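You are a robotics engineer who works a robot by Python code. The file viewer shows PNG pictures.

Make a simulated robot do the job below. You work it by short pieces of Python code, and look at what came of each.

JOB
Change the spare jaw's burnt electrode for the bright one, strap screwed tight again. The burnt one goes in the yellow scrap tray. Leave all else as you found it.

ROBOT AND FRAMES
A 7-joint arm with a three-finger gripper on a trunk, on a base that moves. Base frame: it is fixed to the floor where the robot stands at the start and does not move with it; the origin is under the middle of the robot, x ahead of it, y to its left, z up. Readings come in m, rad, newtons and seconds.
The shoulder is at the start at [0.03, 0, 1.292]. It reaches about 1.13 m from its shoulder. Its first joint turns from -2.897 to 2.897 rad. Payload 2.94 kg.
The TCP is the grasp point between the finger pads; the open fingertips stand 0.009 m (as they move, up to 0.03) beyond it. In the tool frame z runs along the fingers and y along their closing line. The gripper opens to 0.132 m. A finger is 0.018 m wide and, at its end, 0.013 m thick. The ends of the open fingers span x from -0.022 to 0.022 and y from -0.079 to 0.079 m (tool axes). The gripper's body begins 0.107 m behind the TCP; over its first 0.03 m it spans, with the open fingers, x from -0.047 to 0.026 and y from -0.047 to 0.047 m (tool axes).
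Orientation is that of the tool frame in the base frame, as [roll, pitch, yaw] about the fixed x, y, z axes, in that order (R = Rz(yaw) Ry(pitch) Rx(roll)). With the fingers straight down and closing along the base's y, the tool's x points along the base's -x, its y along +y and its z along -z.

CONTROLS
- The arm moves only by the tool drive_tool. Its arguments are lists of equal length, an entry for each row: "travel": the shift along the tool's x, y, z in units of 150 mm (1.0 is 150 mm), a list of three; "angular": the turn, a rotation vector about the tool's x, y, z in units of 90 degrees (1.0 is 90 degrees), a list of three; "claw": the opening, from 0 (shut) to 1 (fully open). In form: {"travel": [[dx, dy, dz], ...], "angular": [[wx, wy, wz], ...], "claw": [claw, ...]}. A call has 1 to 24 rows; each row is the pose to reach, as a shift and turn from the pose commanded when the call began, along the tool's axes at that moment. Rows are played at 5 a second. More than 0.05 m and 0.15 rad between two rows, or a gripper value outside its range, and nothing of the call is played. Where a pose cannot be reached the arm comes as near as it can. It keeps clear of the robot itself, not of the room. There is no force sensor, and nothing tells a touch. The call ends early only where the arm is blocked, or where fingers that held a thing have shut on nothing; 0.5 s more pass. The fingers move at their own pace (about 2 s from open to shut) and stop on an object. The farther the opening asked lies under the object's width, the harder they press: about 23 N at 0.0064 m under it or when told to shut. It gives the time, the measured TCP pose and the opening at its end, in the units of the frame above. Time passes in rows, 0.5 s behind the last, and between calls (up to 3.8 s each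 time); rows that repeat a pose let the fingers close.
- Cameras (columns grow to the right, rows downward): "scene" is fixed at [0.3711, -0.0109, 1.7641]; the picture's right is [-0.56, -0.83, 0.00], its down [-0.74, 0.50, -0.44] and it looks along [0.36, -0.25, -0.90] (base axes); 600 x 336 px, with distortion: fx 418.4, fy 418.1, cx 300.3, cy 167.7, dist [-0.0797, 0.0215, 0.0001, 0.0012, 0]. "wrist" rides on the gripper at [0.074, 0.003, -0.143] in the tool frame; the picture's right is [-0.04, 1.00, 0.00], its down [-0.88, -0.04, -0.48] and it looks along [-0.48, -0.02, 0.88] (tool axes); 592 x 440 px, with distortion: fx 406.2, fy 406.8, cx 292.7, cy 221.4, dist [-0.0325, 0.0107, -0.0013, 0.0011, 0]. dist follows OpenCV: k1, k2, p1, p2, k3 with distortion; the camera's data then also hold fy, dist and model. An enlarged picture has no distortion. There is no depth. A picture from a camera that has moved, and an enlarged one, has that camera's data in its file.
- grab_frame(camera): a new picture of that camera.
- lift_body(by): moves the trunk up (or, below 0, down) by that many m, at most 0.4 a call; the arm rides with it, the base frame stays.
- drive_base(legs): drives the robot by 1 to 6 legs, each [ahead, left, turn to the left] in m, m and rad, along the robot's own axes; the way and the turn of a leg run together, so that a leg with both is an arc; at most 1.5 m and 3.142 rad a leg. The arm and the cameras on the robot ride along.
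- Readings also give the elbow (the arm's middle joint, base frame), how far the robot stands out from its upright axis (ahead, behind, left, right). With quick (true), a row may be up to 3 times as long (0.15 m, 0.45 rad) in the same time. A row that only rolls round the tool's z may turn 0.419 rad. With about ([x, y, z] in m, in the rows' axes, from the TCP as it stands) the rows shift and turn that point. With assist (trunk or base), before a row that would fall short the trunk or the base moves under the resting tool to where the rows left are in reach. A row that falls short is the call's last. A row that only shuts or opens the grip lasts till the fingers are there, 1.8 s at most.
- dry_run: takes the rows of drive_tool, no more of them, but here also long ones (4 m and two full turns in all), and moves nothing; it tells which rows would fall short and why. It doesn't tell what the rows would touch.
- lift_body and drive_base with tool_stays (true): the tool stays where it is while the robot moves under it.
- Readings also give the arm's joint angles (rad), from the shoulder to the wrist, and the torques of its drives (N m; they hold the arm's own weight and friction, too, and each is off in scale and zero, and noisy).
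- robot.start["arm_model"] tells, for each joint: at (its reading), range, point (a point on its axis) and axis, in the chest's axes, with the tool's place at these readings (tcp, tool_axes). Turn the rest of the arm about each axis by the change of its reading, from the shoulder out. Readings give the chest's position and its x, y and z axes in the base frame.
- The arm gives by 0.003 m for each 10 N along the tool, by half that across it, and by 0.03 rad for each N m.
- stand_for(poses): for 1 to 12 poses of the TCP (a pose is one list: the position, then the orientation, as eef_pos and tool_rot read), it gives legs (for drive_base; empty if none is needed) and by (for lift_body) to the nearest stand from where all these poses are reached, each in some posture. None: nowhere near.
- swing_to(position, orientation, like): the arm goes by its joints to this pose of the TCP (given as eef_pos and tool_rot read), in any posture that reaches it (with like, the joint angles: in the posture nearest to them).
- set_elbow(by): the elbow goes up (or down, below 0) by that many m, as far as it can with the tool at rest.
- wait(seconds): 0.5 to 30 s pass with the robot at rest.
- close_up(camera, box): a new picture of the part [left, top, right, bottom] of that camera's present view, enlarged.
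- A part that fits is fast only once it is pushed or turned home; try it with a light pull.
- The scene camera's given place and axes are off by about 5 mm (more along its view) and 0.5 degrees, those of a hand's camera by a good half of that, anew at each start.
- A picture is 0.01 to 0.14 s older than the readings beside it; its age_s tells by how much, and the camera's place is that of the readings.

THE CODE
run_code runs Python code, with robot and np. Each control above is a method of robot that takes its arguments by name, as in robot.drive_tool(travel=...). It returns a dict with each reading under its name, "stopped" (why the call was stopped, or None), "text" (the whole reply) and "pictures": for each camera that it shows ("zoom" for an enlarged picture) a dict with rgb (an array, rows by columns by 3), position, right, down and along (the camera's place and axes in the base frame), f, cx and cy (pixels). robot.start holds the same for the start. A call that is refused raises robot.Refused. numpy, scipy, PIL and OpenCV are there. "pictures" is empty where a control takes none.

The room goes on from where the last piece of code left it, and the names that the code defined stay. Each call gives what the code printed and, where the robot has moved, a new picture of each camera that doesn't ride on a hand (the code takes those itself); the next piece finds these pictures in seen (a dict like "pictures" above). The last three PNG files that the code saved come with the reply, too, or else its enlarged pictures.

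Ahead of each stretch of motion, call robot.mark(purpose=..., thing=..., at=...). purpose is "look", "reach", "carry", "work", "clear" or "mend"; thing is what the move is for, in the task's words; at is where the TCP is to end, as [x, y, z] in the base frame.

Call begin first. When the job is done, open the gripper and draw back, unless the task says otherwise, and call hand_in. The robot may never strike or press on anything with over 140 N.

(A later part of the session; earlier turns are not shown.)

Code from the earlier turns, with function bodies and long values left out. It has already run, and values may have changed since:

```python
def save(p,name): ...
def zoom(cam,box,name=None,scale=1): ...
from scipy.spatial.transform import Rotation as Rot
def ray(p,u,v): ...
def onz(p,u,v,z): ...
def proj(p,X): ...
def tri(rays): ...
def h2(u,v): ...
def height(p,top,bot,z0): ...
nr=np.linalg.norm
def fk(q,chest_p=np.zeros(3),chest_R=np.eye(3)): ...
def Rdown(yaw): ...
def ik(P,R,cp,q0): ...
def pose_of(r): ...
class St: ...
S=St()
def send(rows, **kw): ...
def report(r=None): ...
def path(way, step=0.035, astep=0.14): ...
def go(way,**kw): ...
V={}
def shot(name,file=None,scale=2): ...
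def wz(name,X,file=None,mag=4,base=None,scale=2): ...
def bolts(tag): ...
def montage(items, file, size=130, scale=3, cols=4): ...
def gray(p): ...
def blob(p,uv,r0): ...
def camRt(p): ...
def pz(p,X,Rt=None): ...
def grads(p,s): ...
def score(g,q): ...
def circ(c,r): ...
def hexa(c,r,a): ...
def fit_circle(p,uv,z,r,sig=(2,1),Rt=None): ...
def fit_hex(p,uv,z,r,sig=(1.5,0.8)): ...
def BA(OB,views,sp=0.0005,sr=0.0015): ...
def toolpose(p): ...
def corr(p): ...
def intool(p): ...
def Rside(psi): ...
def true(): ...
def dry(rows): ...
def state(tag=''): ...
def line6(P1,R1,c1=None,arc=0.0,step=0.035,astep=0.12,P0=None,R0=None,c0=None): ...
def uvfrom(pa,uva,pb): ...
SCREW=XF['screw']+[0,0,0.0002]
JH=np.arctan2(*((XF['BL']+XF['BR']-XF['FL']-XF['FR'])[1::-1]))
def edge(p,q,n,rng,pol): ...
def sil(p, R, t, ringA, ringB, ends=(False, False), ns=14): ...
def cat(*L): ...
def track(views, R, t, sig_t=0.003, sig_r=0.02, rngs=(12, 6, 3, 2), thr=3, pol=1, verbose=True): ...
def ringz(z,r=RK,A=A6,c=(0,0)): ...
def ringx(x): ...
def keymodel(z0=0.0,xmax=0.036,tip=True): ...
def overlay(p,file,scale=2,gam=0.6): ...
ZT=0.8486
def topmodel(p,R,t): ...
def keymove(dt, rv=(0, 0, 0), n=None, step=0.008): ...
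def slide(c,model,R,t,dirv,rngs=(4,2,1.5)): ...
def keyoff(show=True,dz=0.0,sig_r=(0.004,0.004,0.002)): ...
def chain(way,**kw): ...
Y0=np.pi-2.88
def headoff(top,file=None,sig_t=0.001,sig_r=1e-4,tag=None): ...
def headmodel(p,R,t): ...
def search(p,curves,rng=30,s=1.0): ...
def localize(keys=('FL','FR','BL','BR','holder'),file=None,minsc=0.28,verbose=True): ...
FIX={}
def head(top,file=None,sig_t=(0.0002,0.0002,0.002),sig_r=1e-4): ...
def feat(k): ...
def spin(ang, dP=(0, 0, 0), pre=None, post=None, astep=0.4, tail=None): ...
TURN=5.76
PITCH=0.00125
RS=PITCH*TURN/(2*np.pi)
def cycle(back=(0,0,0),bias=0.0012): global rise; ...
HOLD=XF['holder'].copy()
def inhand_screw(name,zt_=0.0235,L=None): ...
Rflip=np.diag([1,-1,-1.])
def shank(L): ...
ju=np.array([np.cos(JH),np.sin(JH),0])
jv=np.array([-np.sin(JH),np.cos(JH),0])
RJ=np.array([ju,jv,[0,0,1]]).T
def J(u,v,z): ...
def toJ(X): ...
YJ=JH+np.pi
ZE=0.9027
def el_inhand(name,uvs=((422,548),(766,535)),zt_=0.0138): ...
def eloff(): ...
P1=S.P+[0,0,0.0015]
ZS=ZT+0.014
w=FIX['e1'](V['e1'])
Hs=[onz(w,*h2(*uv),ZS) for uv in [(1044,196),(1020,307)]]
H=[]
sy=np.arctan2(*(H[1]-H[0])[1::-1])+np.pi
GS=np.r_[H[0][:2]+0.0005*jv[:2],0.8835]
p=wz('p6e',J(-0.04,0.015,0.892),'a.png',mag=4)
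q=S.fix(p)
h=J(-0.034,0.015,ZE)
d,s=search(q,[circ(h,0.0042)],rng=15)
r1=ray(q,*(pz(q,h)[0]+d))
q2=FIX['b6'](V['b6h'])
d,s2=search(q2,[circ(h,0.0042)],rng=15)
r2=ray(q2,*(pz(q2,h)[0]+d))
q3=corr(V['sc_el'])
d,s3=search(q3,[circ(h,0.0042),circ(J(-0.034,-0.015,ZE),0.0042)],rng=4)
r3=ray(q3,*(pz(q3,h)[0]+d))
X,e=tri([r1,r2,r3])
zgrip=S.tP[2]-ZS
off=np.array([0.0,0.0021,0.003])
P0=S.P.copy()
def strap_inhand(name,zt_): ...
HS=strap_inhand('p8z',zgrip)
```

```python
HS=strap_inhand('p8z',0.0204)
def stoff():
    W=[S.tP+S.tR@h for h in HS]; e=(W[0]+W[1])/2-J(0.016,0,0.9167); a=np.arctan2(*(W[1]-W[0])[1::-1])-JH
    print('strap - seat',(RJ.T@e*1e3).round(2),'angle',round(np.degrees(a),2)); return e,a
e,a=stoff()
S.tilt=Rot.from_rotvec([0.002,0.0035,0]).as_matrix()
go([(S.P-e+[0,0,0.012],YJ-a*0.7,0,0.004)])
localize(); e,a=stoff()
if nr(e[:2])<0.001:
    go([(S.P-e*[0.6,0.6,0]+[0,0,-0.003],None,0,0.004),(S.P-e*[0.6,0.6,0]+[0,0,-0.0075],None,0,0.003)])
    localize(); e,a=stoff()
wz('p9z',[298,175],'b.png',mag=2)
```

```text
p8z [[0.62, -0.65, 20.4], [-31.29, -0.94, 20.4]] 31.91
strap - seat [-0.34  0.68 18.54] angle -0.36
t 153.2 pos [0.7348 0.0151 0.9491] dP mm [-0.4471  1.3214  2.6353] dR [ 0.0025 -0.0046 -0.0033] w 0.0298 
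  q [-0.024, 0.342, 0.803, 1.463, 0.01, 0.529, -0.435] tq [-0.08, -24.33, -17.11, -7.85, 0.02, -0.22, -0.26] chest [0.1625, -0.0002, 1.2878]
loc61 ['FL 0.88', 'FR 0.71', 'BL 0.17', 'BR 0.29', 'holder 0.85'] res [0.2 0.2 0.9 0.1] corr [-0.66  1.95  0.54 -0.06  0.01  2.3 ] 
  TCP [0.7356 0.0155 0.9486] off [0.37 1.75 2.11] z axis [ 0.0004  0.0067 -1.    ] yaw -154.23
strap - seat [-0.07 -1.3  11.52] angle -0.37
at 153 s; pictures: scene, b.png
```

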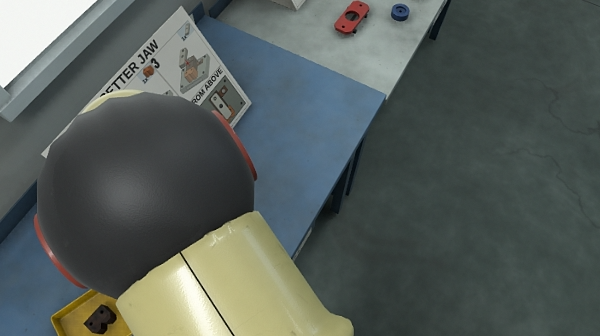

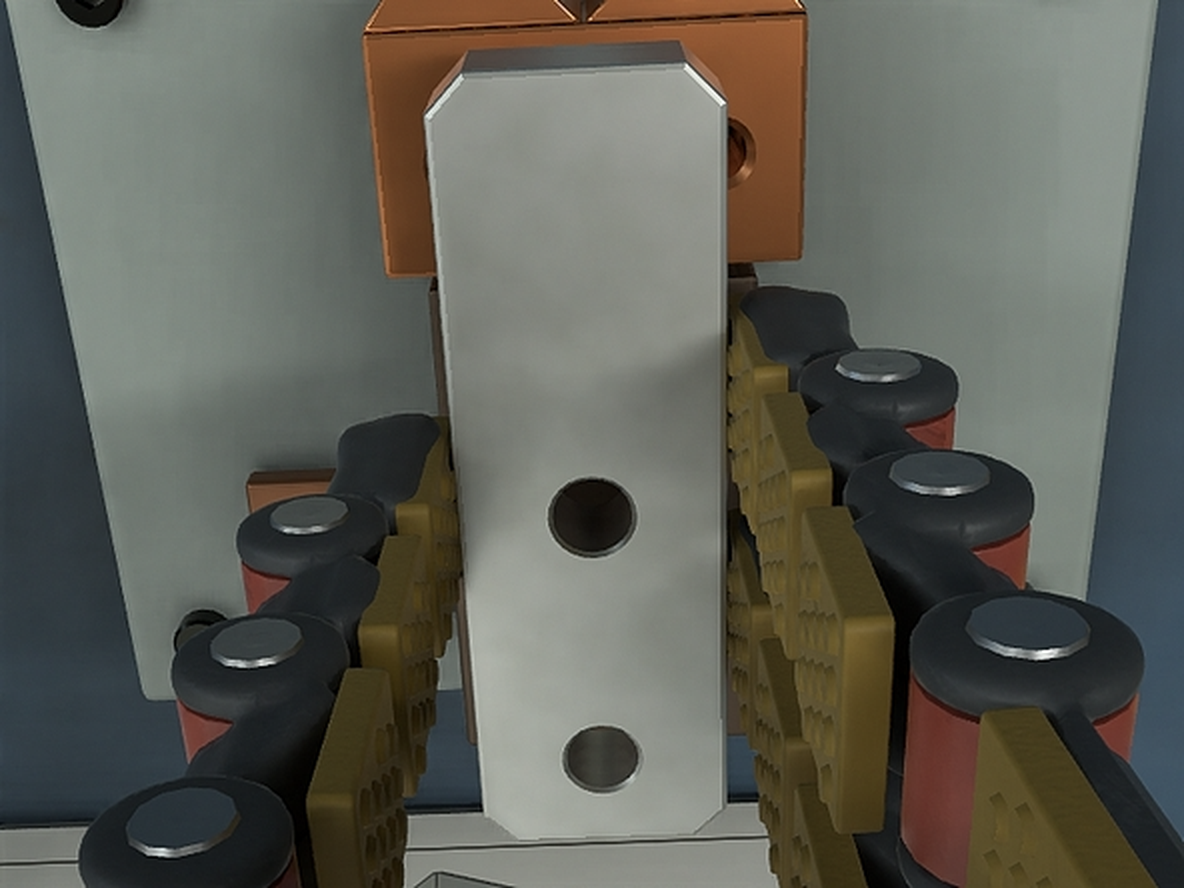

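```python
P1=S.P+0.0009*jv
go([(P1+[0,0,-0.001],S.yaw+0.003,0),(P1+[0,0,-0.0065],None,0,0.002)])
localize(keys=('FL','FR','holder')); e,a=stoff()
wz('p9z',[298,175],'b.png',mag=2)
```

```text
t 154.4 pos [0.7345 0.0173 0.9413] dP mm [-0.3577  2.71    1.3353] dR [ 0.0003 -0.0024  0.0017] w 0.0298 
  q [-0.028, 0.354, 0.806, 1.456, 0.007, 0.52, -0.435] tq [-1.09, -24.33, -16.73, -7.72, 0.2, -0.25, -0.32] chest [0.1624, -0.0005, 1.2878]
loc62 ['FL 0.83', 'FR 0.68', 'holder 0.86'] res [0.2 0.4 0.4] corr [ 0.08  0.94 -0.23  0.88  1.29 -0.35] 
  TCP [0.7356 0.0169 0.9423] off [0.77 2.36 2.3 ] z axis [ 0.0004  0.0037 -1.    ] yaw -153.80
strap - seat [0.52 0.04 5.19] angle 0.06
at 154 s; pictures: scene, b.png
```

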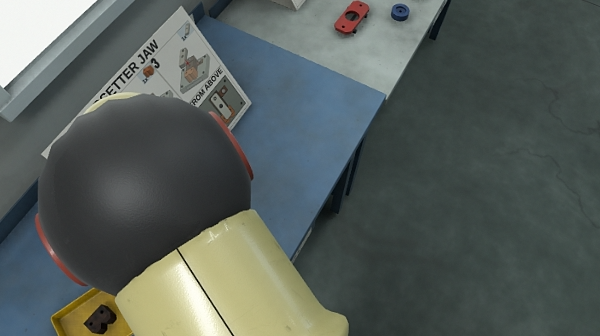

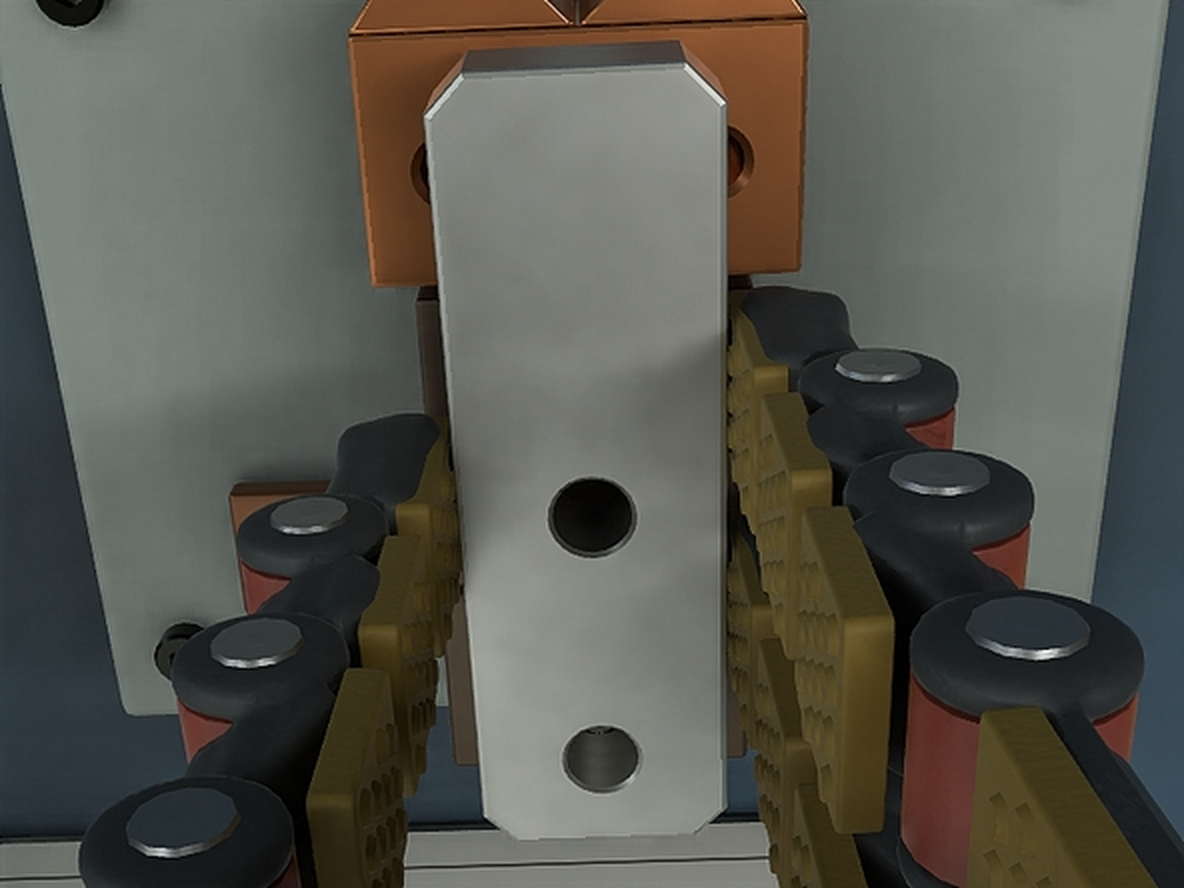

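```python
go([(S.P-0.0004*ju+[0,0,-0.0062],None,0,0.0025)])
localize(keys=('FL','FR','holder')); e,a=stoff()
wz('p10z',[298,175],'b.png',mag=2)
```

```text
t 155.4 pos [0.7347 0.0166 0.9379] dP mm [0.2029 2.1831 4.1353] dR [-0.0015 -0.0032  0.0008] w 0.0298 
  q [-0.028, 0.361, 0.81, 1.452, 0.003, 0.511, -0.429] tq [-1.37, -23.23, -15.81, -7.37, 0.23, 0.05, -0.39] chest [0.1637, 0.0009, 1.2884]
loc63 ['FL 0.87', 'FR 0.74', 'holder 0.86'] res [0.1 0.3 0.2] corr [-0.93  0.21  0.11  0.47  0.92  0.61] 
  TCP [0.7353 0.0168 0.9368] off [0.75 2.36 3.06] z axis [ 0.0012  0.0027 -1.    ] yaw -153.87
strap - seat [ 0.12 -0.   -0.25] angle -0.01
at 155 s; pictures: scene, b.png
```

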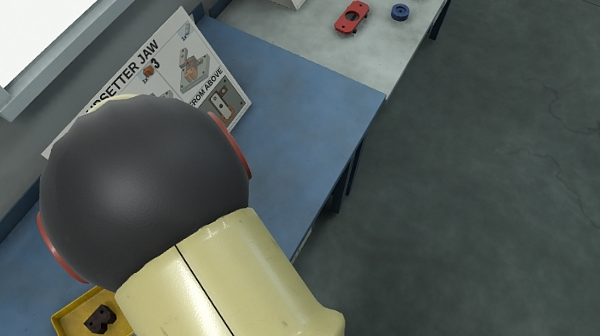

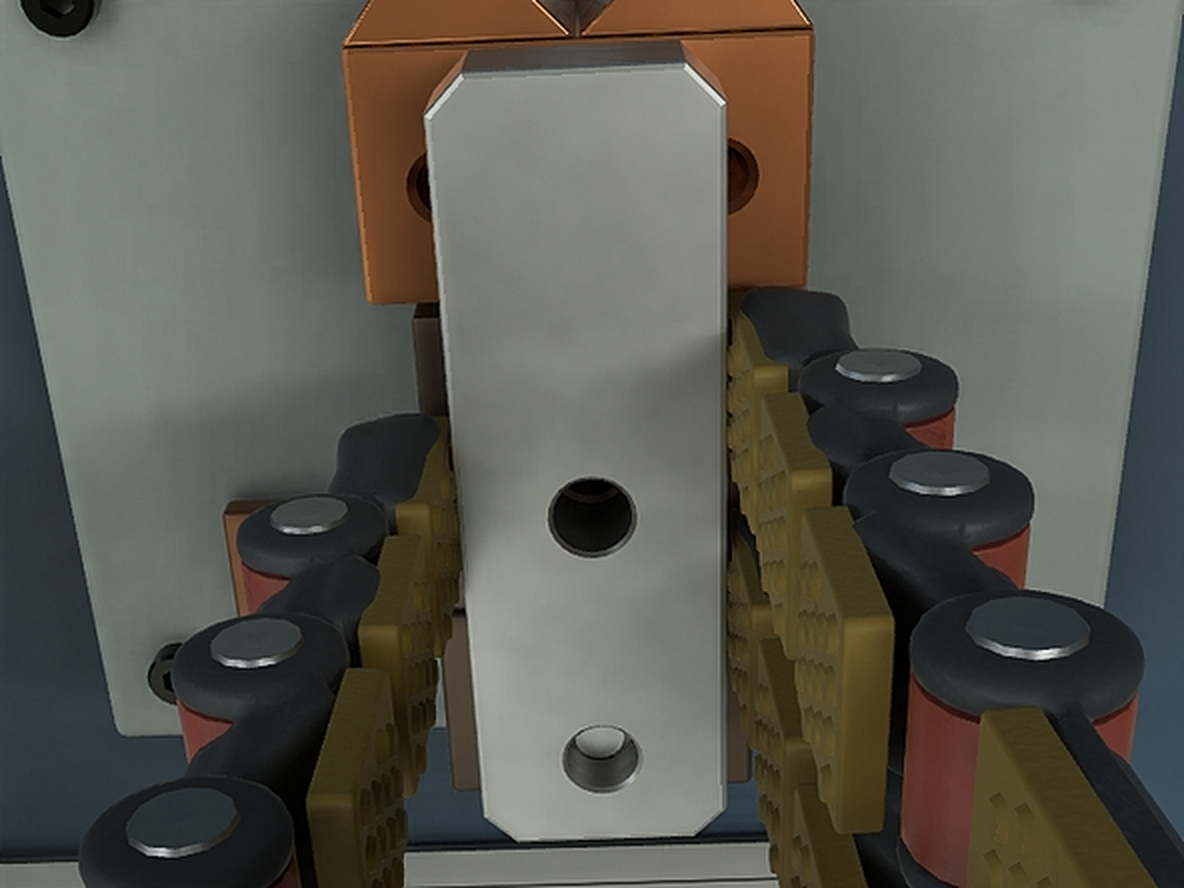

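```python
robot.mark(purpose='clear',thing='strap',at=J(0,0,0.962).tolist())
go([(S.P,None,0.32),(S.P+[0,0,0.025],None,0.32,0.013)])
localize(keys=('FL','FR','holder')); q=S.fix(wz('p11z',[298,175],'b.png',mag=2))
for h,r in ((J(0,0,0.9167),0.0049),(J(0.032,0,0.9167),0.0047)):
    d,s=search(q,[circ(h,r)],rng=10); print((toJ(onz(q,*(pz(q,h)[0]+d),0.9167))*1e3).round(2))
topH=HOLD+[0,0,0.028-0.0126]
qa=S.fix(wz('hs1',topH,mag=6)); d,s=search(qa,[circ(topH,0.00372),circ(topH-[0,0,0.0003],0.0065)],rng=30); ra=ray(qa,*(pz(qa,topH)[0]+d)); Xa=onz(qa,*(pz(qa,topH)[0]+d),topH[2]); print((Xa-topH)*1e3,s)
robot.mark(purpose='reach',thing='strap screw',at=[HOLD[0],HOLD[1],0.9035])
off=np.array([-0.001,0.0015,0.0033]); S.tilt=Rot.from_rotvec([0.002,0.001,0]).as_matrix()
go([(np.array([0.775,-0.035,0.965])-off,np.radians(235),0.22),(np.array([0.820,-0.086,0.945])-off,np.radians(268),0.17),(np.array([HOLD[0],HOLD[1],0.918])-off,np.radians(282),0.17)],step=0.025)
localize(); qb=S.fix(wz('hs2',topH,mag=6)); d,s=search(qb,[circ(topH,0.00372),circ(topH-[0,0,0.0003],0.0065)],rng=30); rb=ray(qb,*(pz(qb,topH)[0]+d)); overlay(qb,'a.png')
XH,e=tri([ra,rb]); print('head in holder',(XH-topH)*1e3,e,s,'TCP-head',(S.tP-XH)*1e3)
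```

```text
t 157.2 pos [0.7351 0.0173 0.961 ] dP mm [0.6029 2.8831 2.2353] dR [-0.0019 -0.0023  0.0008] w 0.0415 
  q [-0.03, 0.323, 0.792, 1.471, 0.002, 0.55, -0.426] tq [-0.29, -22.36, -16.26, -7.87, 0.05, -0.15, -0.27] chest [0.1618, 0.0013, 1.2885]
loc64 ['FL 0.82', 'FR 0.67', 'holder 0.82'] res [0.1 0.1 0.1] corr [ 0.66  0.62 -0.45  0.21 -0.14  0.46] 
  TCP [0.7357 0.0172 0.9618] off [1.18 2.78 3.06] z axis [ 0.0004  0.0019 -1.    ] yaw -153.89
[ -0.14  -0.07 916.7 ]
[ 31.54   0.09 916.7 ]
[ 2.4769 -0.5328  0.    ] 0.8265828618667102
t 160.5 pos [ 0.8285 -0.0929  0.9175] dP mm [-0.4285  3.3279  2.8   ] dR [-0.0026 -0.0028 -0.0006] w 0.0221 
  q [0.147, 0.62, 0.679, 1.182, 0.002, 0.654, -1.929] tq [0.05, -27.83, -17.22, -8.31, -0.01, -0.28, -0.26] chest [0.1634, -0.0, 1.2883]
loc65 ['FL 0.10', 'FR 0.95', 'BR 0.78', 'holder 0.43'] res [0.3 0.4 0.5] corr [-0.66 -0.12 -0.65 -0.36 -0.18  0.74] 
  TCP [ 0.8282 -0.0939  0.9174] off [-0.73  2.32  2.66] z axis [-0.0003  0.001  -1.    ] yaw -78.02
head in holder [0.5667 0.4217 2.6675] [1.1993168366009479e-05, 1.1993168366228948e-05] 0.7317752307350863 TCP-head [-0.3006  0.3982 34.6591]
at 160 s; pictures: scene, b.png, a.png
```

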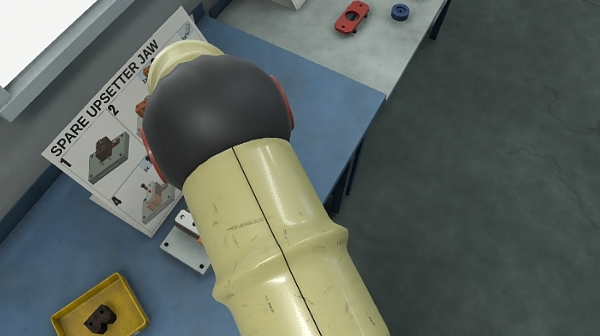

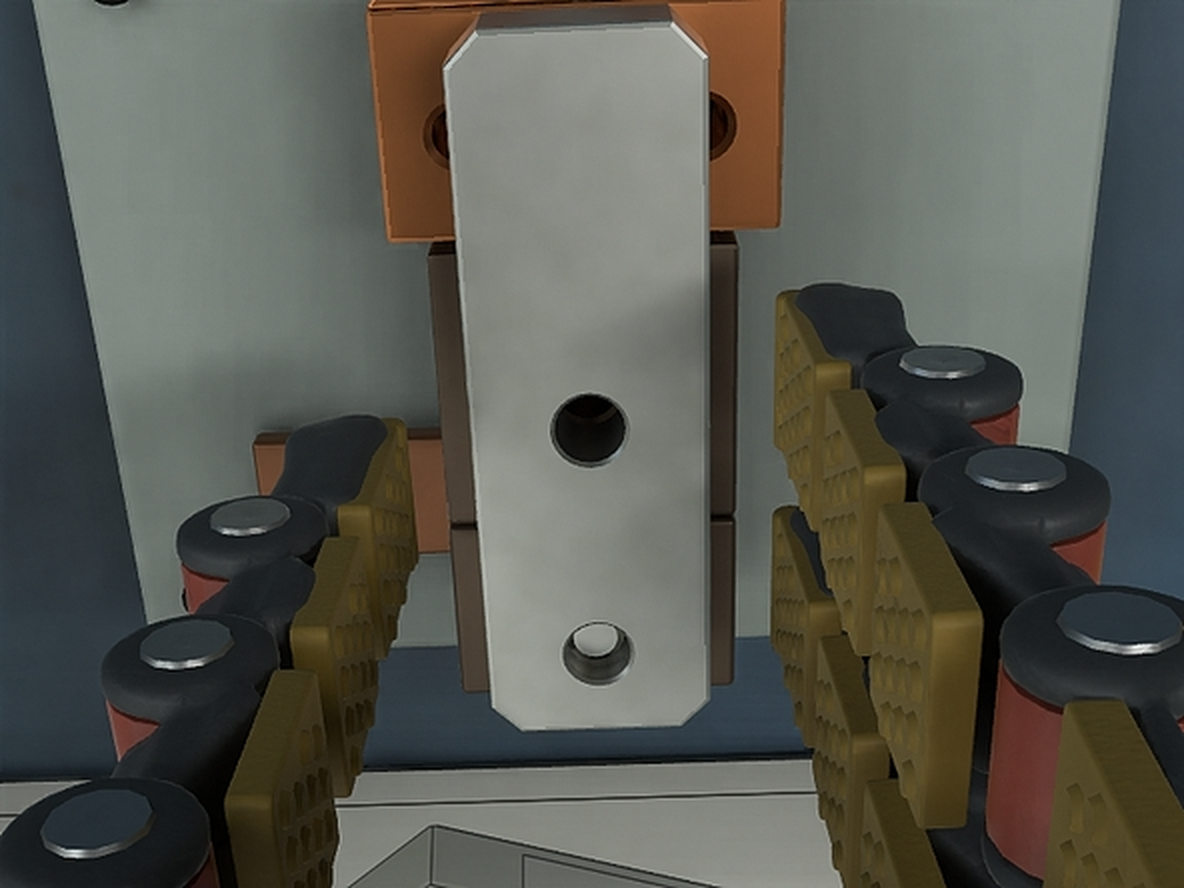

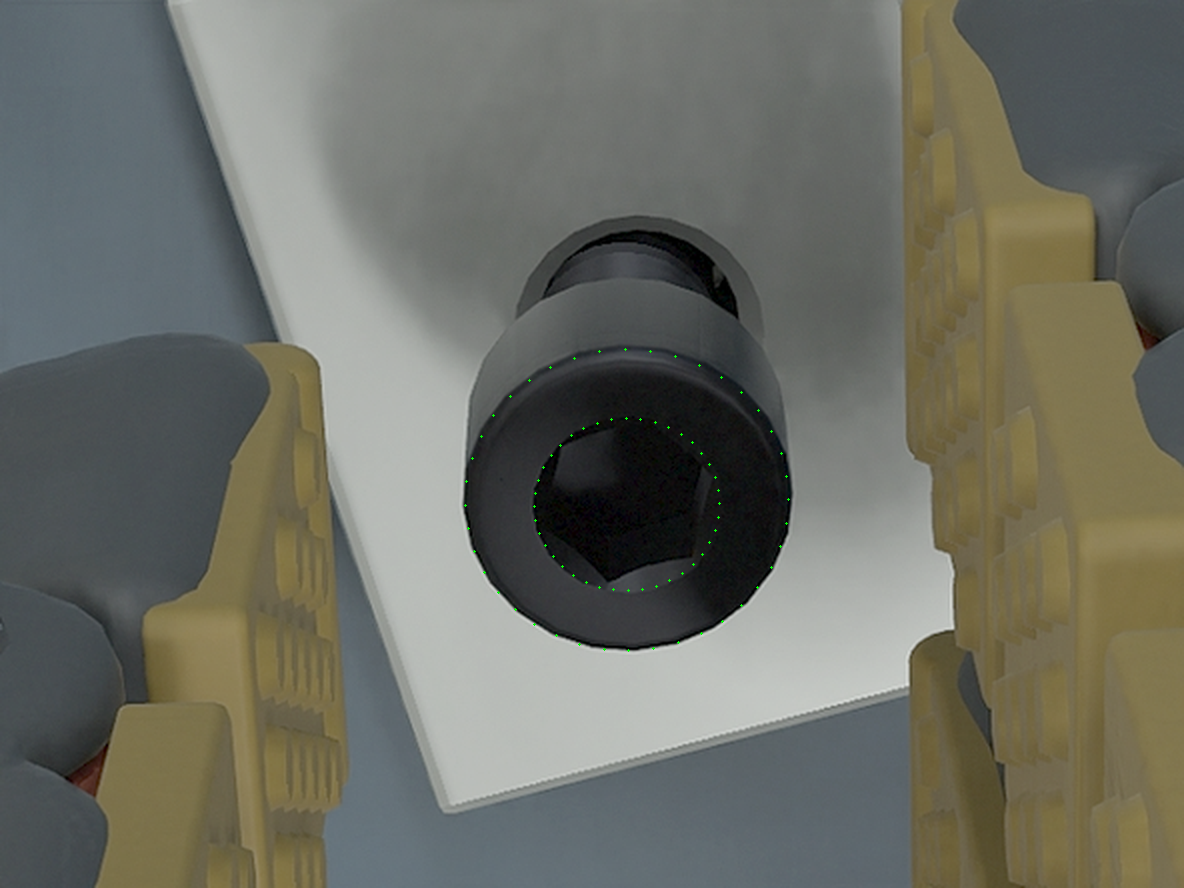

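```python
Gt=np.r_[HOLD[:2]+0.5*(XH-HOLD)[:2],XH[2]+0.022]
P1=Gt-S.off
go([(P1,None,0.16,0.007),(P1,None,0.0)])
localize(keys=('FR','BR','holder')); zh=S.tP[2]-XH[2]; print('top in tool',zh); wz('sh5',[299,178],'b.png',mag=6)
robot.mark(purpose='carry',thing='strap screw',at=[SCREW[0],SCREW[1],0.954])
P0=S.P.copy(); off=np.array([-0.0010,0.0022,0.0027]); YE=Y0+TURN
go([(P0+[0,0,0.006],None,0),(P0+[0,0,0.02],None,0,0.014),(np.array([0.820,-0.086,0.958])-off,np.radians(294),0,0.02),(np.array([0.775,-0.032,0.982])-off,np.radians(323),0),(np.array([0.74,0.01,0.981])-off,YE-0.05,0),(np.array([SCREW[0],SCREW[1],0.9167+0.050+0.005])-off,YE,0)],step=0.025)
localize(); wz('sh6',[299,178],'a.png',mag=6)
F,Xh=inhand_screw('sh6',zh); R,t=track([(F,shank(0.020))],Rflip,Xh,sig_t=[0.002,0.002,1e-5],sig_r=1e-4,rngs=(15,6,3,2)); tipS=t+[0,0,0.028]; print('head',Xh*1e3,'tip',tipS*1e3)
print('tip-hole',(S.tP+S.tR@tipS-J(0,0,0.9167))*1e3)
```

```text
t 162.2 pos [ 0.8285 -0.0937  0.9044] dP mm [-0.4458  3.137   2.3591] dR [-0.0018  0.0027 -0.0016] w 0.0115 
  q [0.147, 0.644, 0.682, 1.169, 0.002, 0.642, -1.927] tq [0.88, -28.18, -17.31, -8.29, 0.08, -0.32, -0.37] chest [0.1633, -0.0, 1.2883]
loc66 ['FR 0.93', 'BR 0.32', 'holder 0.45'] res [0.1 0.2 0.2] corr [-1.38  1.29  0.18 -0.11  0.23  0.21] 
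  TCP [ 0.8279 -0.0939  0.9037] off [-1.08  2.96  1.63] z axis [-0.0024  0.0007 -1.    ] yaw -78.00
top in tool 0.020966414779017617
t 165.3 pos [0.7339 0.015  0.9715] dP mm [-1.9624  1.3011  2.5   ] dR [-0.0003 -0.0046 -0.0054] w 0.0115 
  q [-0.028, 0.309, 0.777, 1.492, 0.002, 0.557, -2.848] tq [-0.59, -22.77, -16.26, -7.76, -0.04, -0.29, -0.25] chest [0.1626, 0.0005, 1.2893]
loc67 ['FL 0.50', 'FR 0.66', 'BL 0.98'] res [1.4 0.4 0.7] corr [ 0.42 -0.76 -0.06 -0.01  0.44  0.1 ] 
  TCP [0.7335 0.0155 0.9717] off [-2.4   1.75  2.73] z axis [ 0.0026  0.0003 -1.    ] yaw -15.26
   n 32 med|r| 0.50 mean -0.01
head [ 0.2828  0.249  20.9664] tip [ 0.9063 -0.3226 48.9664]
tip-hole [-0.3116 -0.3623  6.0662]
at 165 s; pictures: scene, b.png, a.png
```

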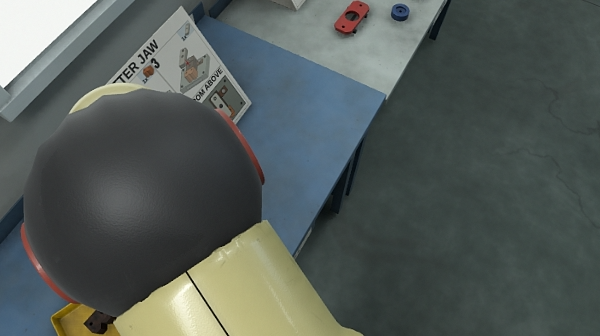

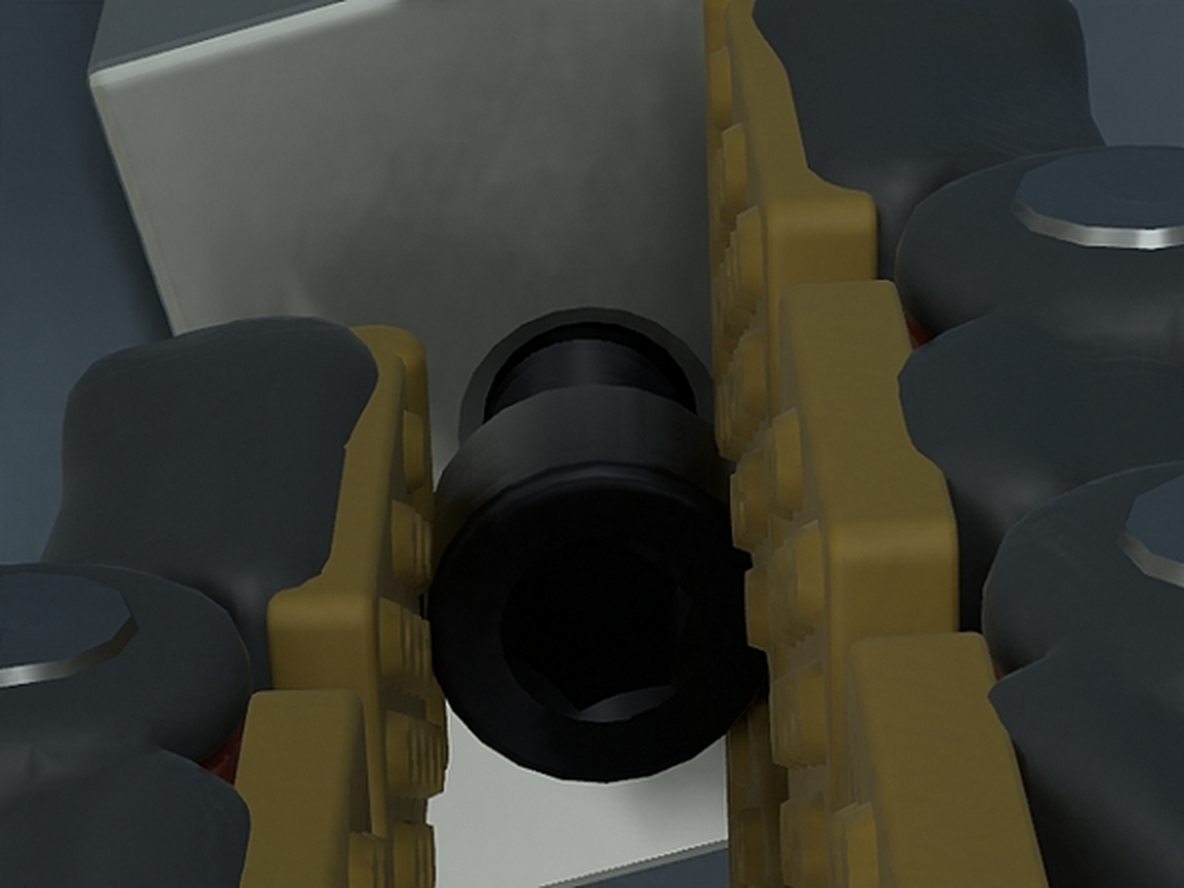

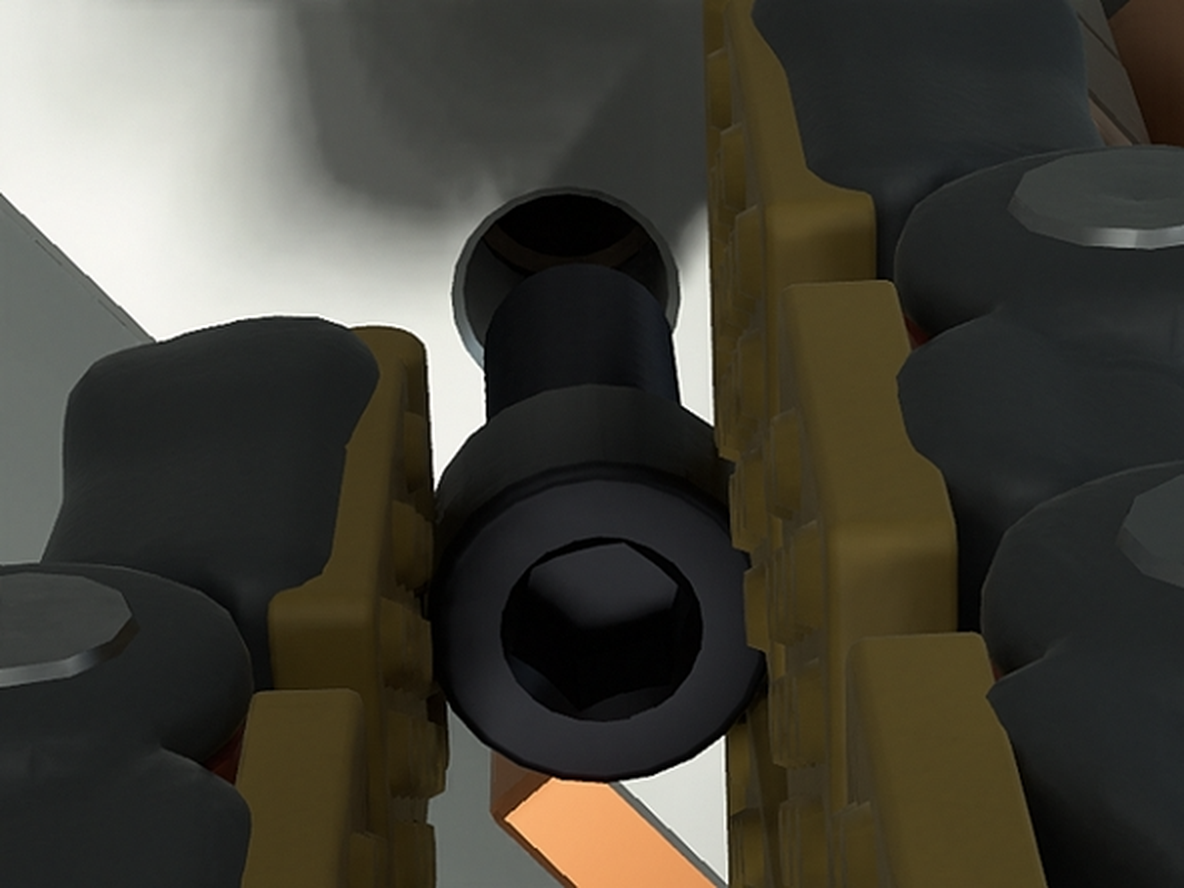

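```python
tipS=tipS+[-0.0002,-0.0003,0]
e=S.tP+S.tR@tipS-J(0,0,0.9167); print(e*1e3)
P1=S.P-e*[0.8,0.6,0]
go([(P1+[0,0,-0.004],None,0,0.004),(P1+[0,0,-0.015],None,0,0.003)])
localize(); print('tip-hole',(S.tP+S.tR@tipS-J(0,0,0.9167))*1e3,'head',(S.tP+S.tR@Xh-SCREW)*1e3); wz('sh7',[299,178],'a.png',mag=6)
```

```text
[-0.4256 -0.0202  6.066 ]
t 167.4 pos [0.7349 0.0167 0.9548] dP mm [-1.3029  2.989   0.8   ] dR [-0.0033 -0.0038  0.0036] w 0.0115 
  q [-0.028, 0.339, 0.785, 1.477, 0.0, 0.536, -2.855] tq [0.55, -22.96, -16.0, -7.7, 0.03, -0.33, -0.24] chest [0.1628, 0.0007, 1.2893]
loc68 ['FL 0.54', 'FR 0.66', 'BL 0.98'] res [1.  0.4 0.4] corr [-0.52 -0.31  0.78  0.17  0.51  0.33] 
  TCP [0.7343 0.0152 0.9557] off [-1.88  1.45  1.67] z axis [ 0.0011  0.     -1.    ] yaw -14.77
tip-hole [ 0.3522 -0.318  -9.9972] head [-0.3097 -1.0539 10.004 ]
at 167 s; pictures: scene, a.png
```

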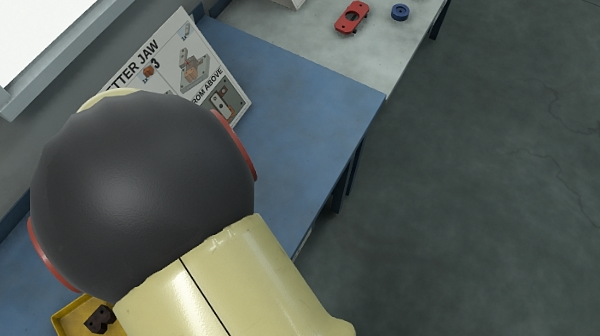

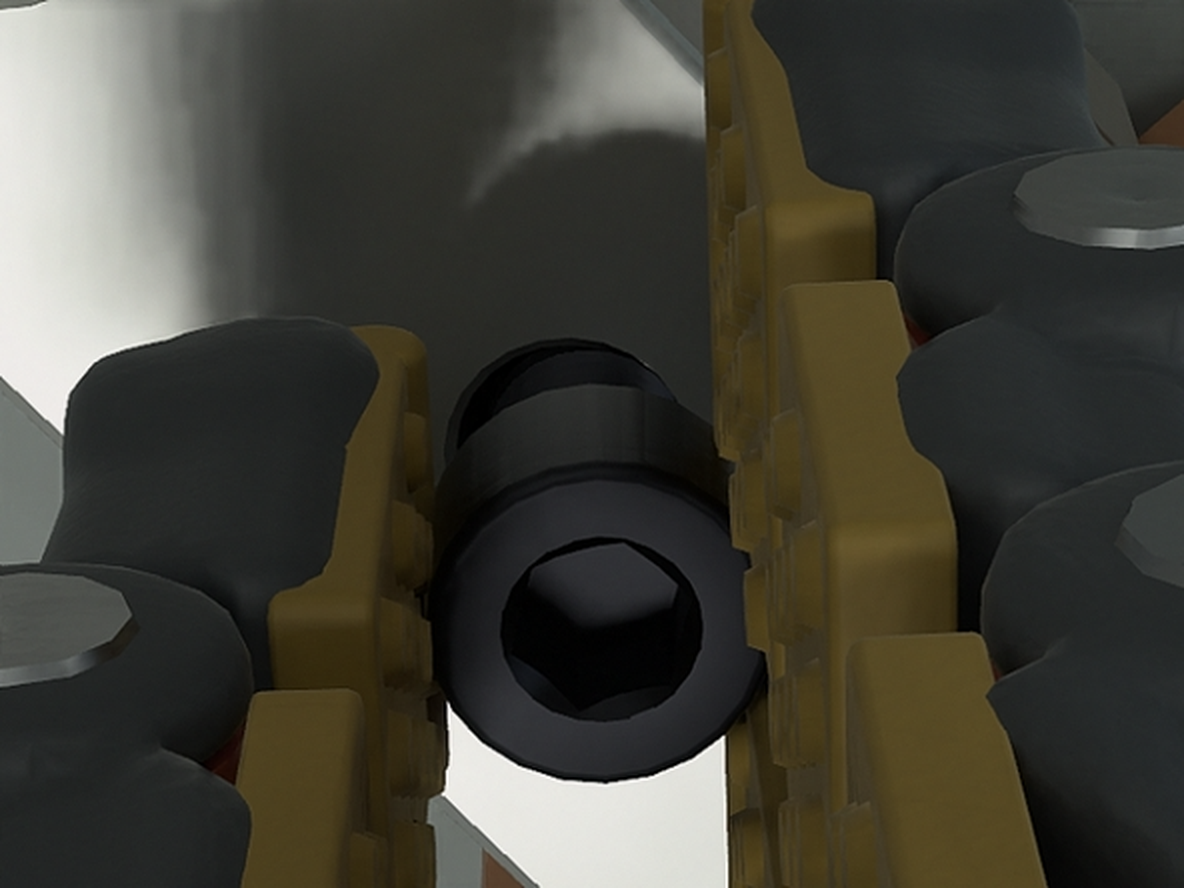

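```python
go([(S.P+[0,0.0006,-0.0052],None,0,0.002)])
localize(); print('tip-hole',(S.tP+S.tR@tipS-J(0,0,0.9167))*1e3,'head',(S.tP+S.tR@Xh-SCREW)*1e3); wz('sh8',[299,178],'a.png',mag=6); print(inhand_screw('sh8',zh)[1]*1e3)
```

```text
t 168.1 pos [0.735  0.0168 0.9519] dP mm [-1.2029  2.489   3.1   ] dR [-0.0043 -0.0035  0.0036] w 0.0115 
  q [-0.03, 0.344, 0.787, 1.473, -0.002, 0.531, -2.852] tq [1.48, -22.16, -14.79, -7.02, 0.14, -0.3, -0.36] chest [0.163, 0.0009, 1.2893]
loc69 ['FL 0.63', 'FR 0.68', 'BL 1.01'] res [1.  0.6 0.5] corr [ 0.98 -0.09  0.07  0.43  0.33  0.77] 
  TCP [0.7343 0.0163 0.9518] off [-1.88  1.99  3.  ] z axis [ 0.0012 -0.0025 -1.    ] yaw -14.76
tip-hole [  0.3618   0.7013 -13.8655] head [-0.3035  0.0364  6.1374]
[ 0.4003  0.1716 20.9664]
at 168 s; pictures: scene, a.png
```

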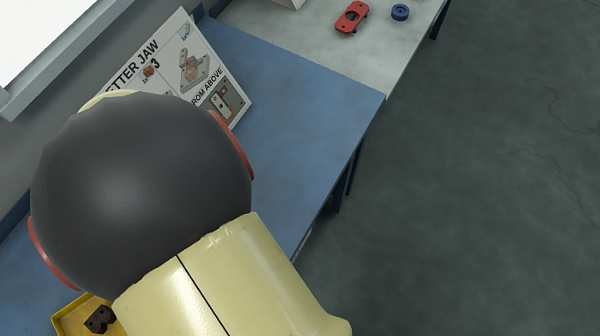

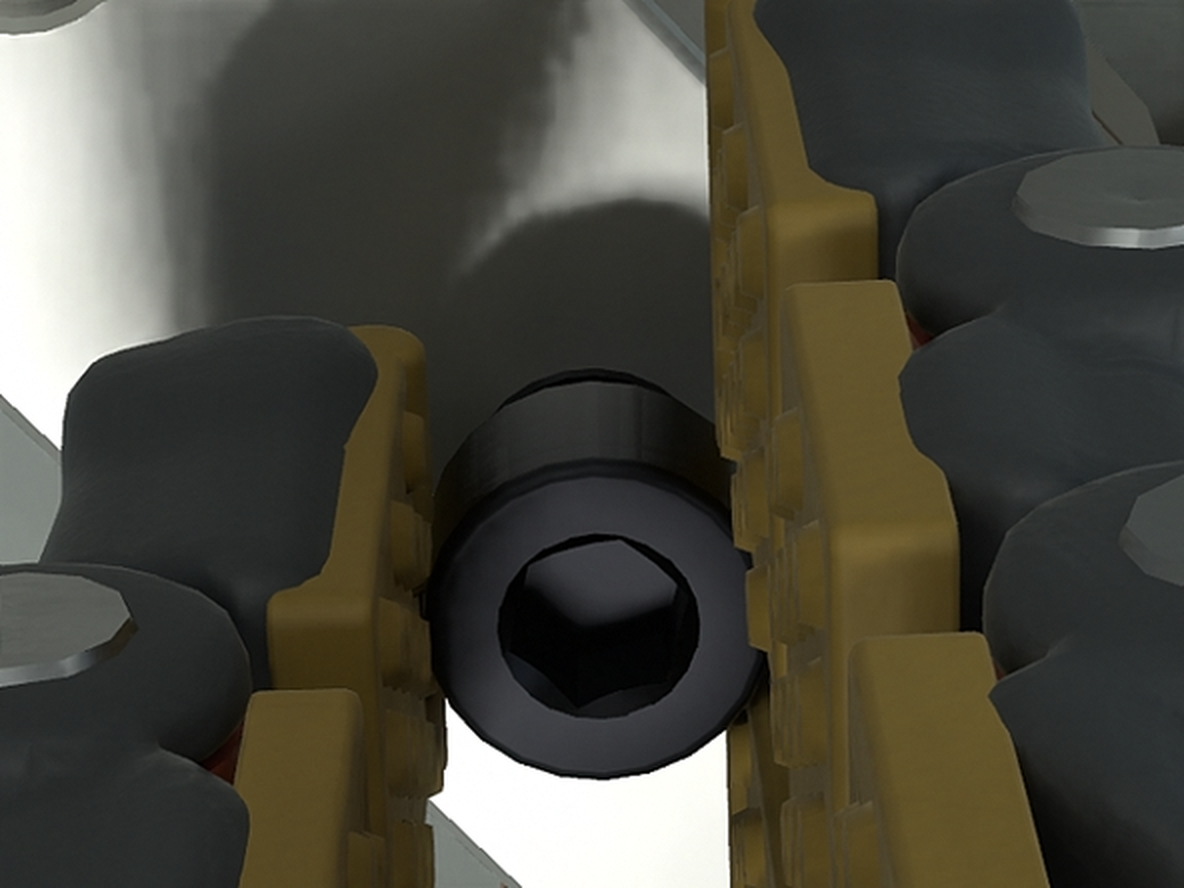

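```python
robot.mark(purpose='work',thing='strap screw',at=[SCREW[0],SCREW[1],0.9482])
X,a0=head(SCREW+[0,0,0.006])
spin(-TURN,[0,0,-RS-0.0003])
localize(); X,a=head(SCREW+[0,0,0.005],'b.png'); rise=X[2]-SCREW[2]
```

```text
head top - seated mm [0.01 0.03 6.43] hex 30.0 in tool [ 0.59  0.18 20.67] score 0.94
t 171.5 pos [0.7344 0.0164 0.9509] dP mm [-1.8029  2.089   3.5459] dR [-0.0022  0.002   0.0014] w 0.011 
  q [-0.028, 0.361, 0.764, 1.485, 0.005, 0.527, 2.904] tq [0.13, -22.38, -16.18, -8.22, -0.08, -0.62, -0.32] chest [0.1622, 0.0007, 1.2893]
loc71 ['FL 0.56', 'FR 0.68', 'BL 1.05', 'BR 0.69', 'holder 1.22'] res [0.3 0.5 0.5 0.1 0.1] corr [-1.   -0.88 -0.13  0.54  0.06  1.63] 
  TCP [0.7343 0.0159 0.9504] off [-1.94  1.56  3.09] z axis [-0.0026  0.0016 -1.    ] yaw 15.05
head top - seated mm [ 0.   -0.    4.98] hex 0.5 in tool [ 0.63  0.18 20.76] score 0.75
at 172 s; pictures: scene, b.png
```

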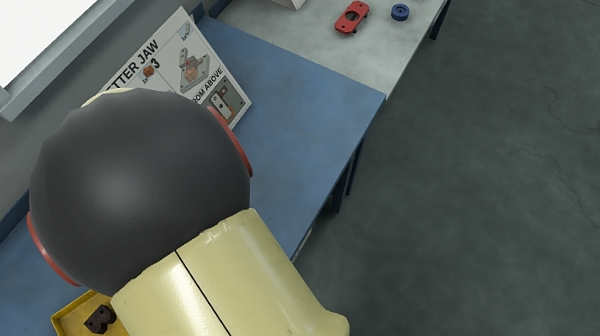

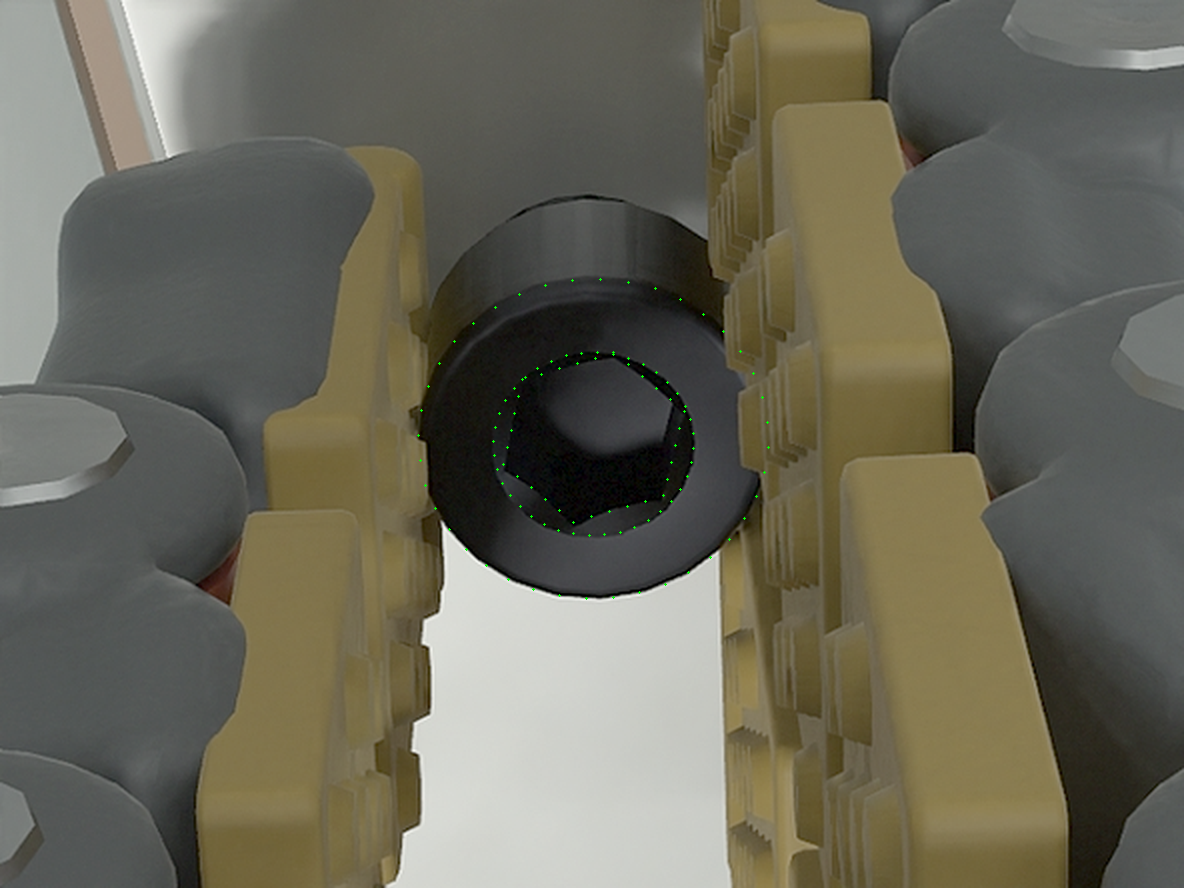

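```python
def cycle_in(back=(0,0,0),turn=TURN,unwind=TURN):
    global rise
    spin(unwind,back,pre=0.16)
    localize(verbose=False); X,a0=head(SCREW+[0,0,rise],'a.png'); r0=X[2]-SCREW[2]
    e=np.r_[(SCREW-S.tP)[:2],0]; print('free offset mm',e*1e3)
    dz=PITCH*turn/(2*np.pi)
    spin(-turn,np.clip(e*0.3,-0.001,0.001)+[0,0,-dz],pre=0.0)
    localize(verbose=False); X,a=head(SCREW+[0,0,r0-dz],'b.png'); old=rise; rise=X[2]-SCREW[2]
    print('=== rise',round(old*1e3,2),'->',round(rise*1e3,2),'hex',a0,'->',a); return old-rise
g=cycle_in((0.0002,-0.0002,0.0028))
for i in range(3):
    if not 0.0008<g<0.0015: break
    g=cycle_in()
```

```text
t 176.0 pos [0.7345 0.0175 0.952 ] dP mm [-1.9029  3.389   1.8459] dR [0.0001 0.0005 0.0026] w 0.0205 
  q [-0.028, 0.356, 0.766, 1.484, 0.007, 0.531, -2.861] tq [-0.23, -23.04, -15.9, -7.58, -0.04, -0.37, -0.29] chest [0.1628, 0.0006, 1.2893]
head top - seated mm [-0.03 -0.1   5.13] hex 0.5 in tool [-0.11  0.45 22.57] score 1.17
free offset mm [-0.1947 -0.2196  0.    ]
t 180.3 pos [0.7334 0.0171 0.9537] dP mm [-2.9445  3.0549  4.6918] dR [-0.0041  0.0005  0.0004] w 0.0099 
  q [-0.03, 0.368, 0.747, 1.499, 0.003, 0.525, 2.906] tq [1.87, -23.41, -16.67, -8.42, -0.15, -1.06, -0.35] chest [0.1626, 0.0022, 1.2887]
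head top - seated mm [-0.01  0.03  3.93] hex 22.5 in tool [ 0.77  0.48 23.32] score 0.65
=== rise 4.98 -> 3.93 hex 0.5 -> 22.5
t 184.6 pos [0.7353 0.0177 0.9515] dP mm [-1.0445  3.6549  2.4918] dR [-0.0038 -0.0016  0.0066] w 0.0209 
  q [-0.03, 0.375, 0.735, 1.506, -0.003, 0.522, -2.852] tq [0.17, -23.3, -15.78, -7.3, 0.01, -0.3, -0.23] chest [0.1623, 0.0003, 1.2886]
head top - seated mm [-0.   -0.02  3.75] hex 19.5 in tool [ 0.16 -0.01 23.05] score 1.17
free offset mm [ 0.1068 -0.0695  0.    ]
t 188.9 pos [0.7347 0.0181 0.9511] dP mm [-1.6765  4.0757  3.2377] dR [ 0.0015 -0.0001 -0.0016] w 0.0113 
  q [-0.026, 0.384, 0.723, 1.515, 0.01, 0.518, 2.901] tq [3.35, -22.15, -15.25, -7.76, -0.72, -0.55, -0.29] chest [0.163, 0.0022, 1.2884]
head top - seated mm [ 0.   -0.01  2.77] hex 52.0 in tool [ 0.39  0.46 23.33] score 0.75
=== rise 3.93 -> 2.77 hex 19.5 -> 52.0
t 193.0 pos [0.7371 0.0175 0.9509] dP mm [0.7235 3.4757 3.0377] dR [-0.0064  0.0002  0.0056] w 0.0211 
  q [-0.03, 0.386, 0.717, 1.52, -0.005, 0.513, -2.85] tq [0.08, -22.79, -15.47, -7.47, 0.08, -0.37, -0.25] chest [0.1624, 0.0014, 1.2878]
head top - seated mm [-0.01 -0.04  2.66] hex 51.5 in tool [-0.35 -0.21 23.33] score 1.17
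free offset mm [-0.2773  0.2574  0.    ]
t 197.3 pos [0.7338 0.0183 0.949 ] dP mm [-2.4934  4.1985  2.2837] dR [-0.0033  0.0017 -0.0016] w 0.0093 
  q [-0.03, 0.394, 0.707, 1.524, 0.002, 0.517, 2.909] tq [1.79, -22.82, -16.82, -8.99, -0.09, -1.16, -0.39] chest [0.161, 0.0017, 1.288]
head top - seated mm [ 0.   -0.01  1.61] hex 17.5 in tool [ 0.89  0.46 23.21] score 0.64
=== rise 2.77 -> 1.61 hex 51.5 -> 17.5
t 201.8 pos [0.7363 0.0178 0.9489] dP mm [0.0066 3.6985 2.1837] dR [-0.0055 -0.0042  0.0036] w 0.0208 
  q [-0.031, 0.393, 0.707, 1.531, -0.005, 0.504, -2.848] tq [1.02, -23.33, -15.51, -7.26, 0.17, -0.32, -0.27] chest [0.1622, 0.0009, 1.2897]
head top - seated mm [0.03 0.1  1.63] hex 16.0 in tool [-0.11  0.3  22.48] score 1.16
free offset mm [-0.1537 -0.4589  0.    ]
t 206.5 pos [0.7348 0.0185 0.9484] dP mm [-1.4473  4.5362  2.8296] dR [-0.0019  0.0011 -0.0056] w 0.0108 
  q [-0.03, 0.4, 0.7, 1.531, 0.005, 0.506, 2.909] tq [2.23, -23.98, -16.89, -8.7, -0.27, -0.97, -0.26] chest [0.1618, 0.0014, 1.2897]
head top - seated mm [-0.01  0.05  0.63] hex 43.5 in tool [ 0.6   0.58 22.51] score 0.71
=== rise 1.61 -> 0.63 hex 16.0 -> 43.5
at 207 s; pictures: scene, a.png, b.png
```

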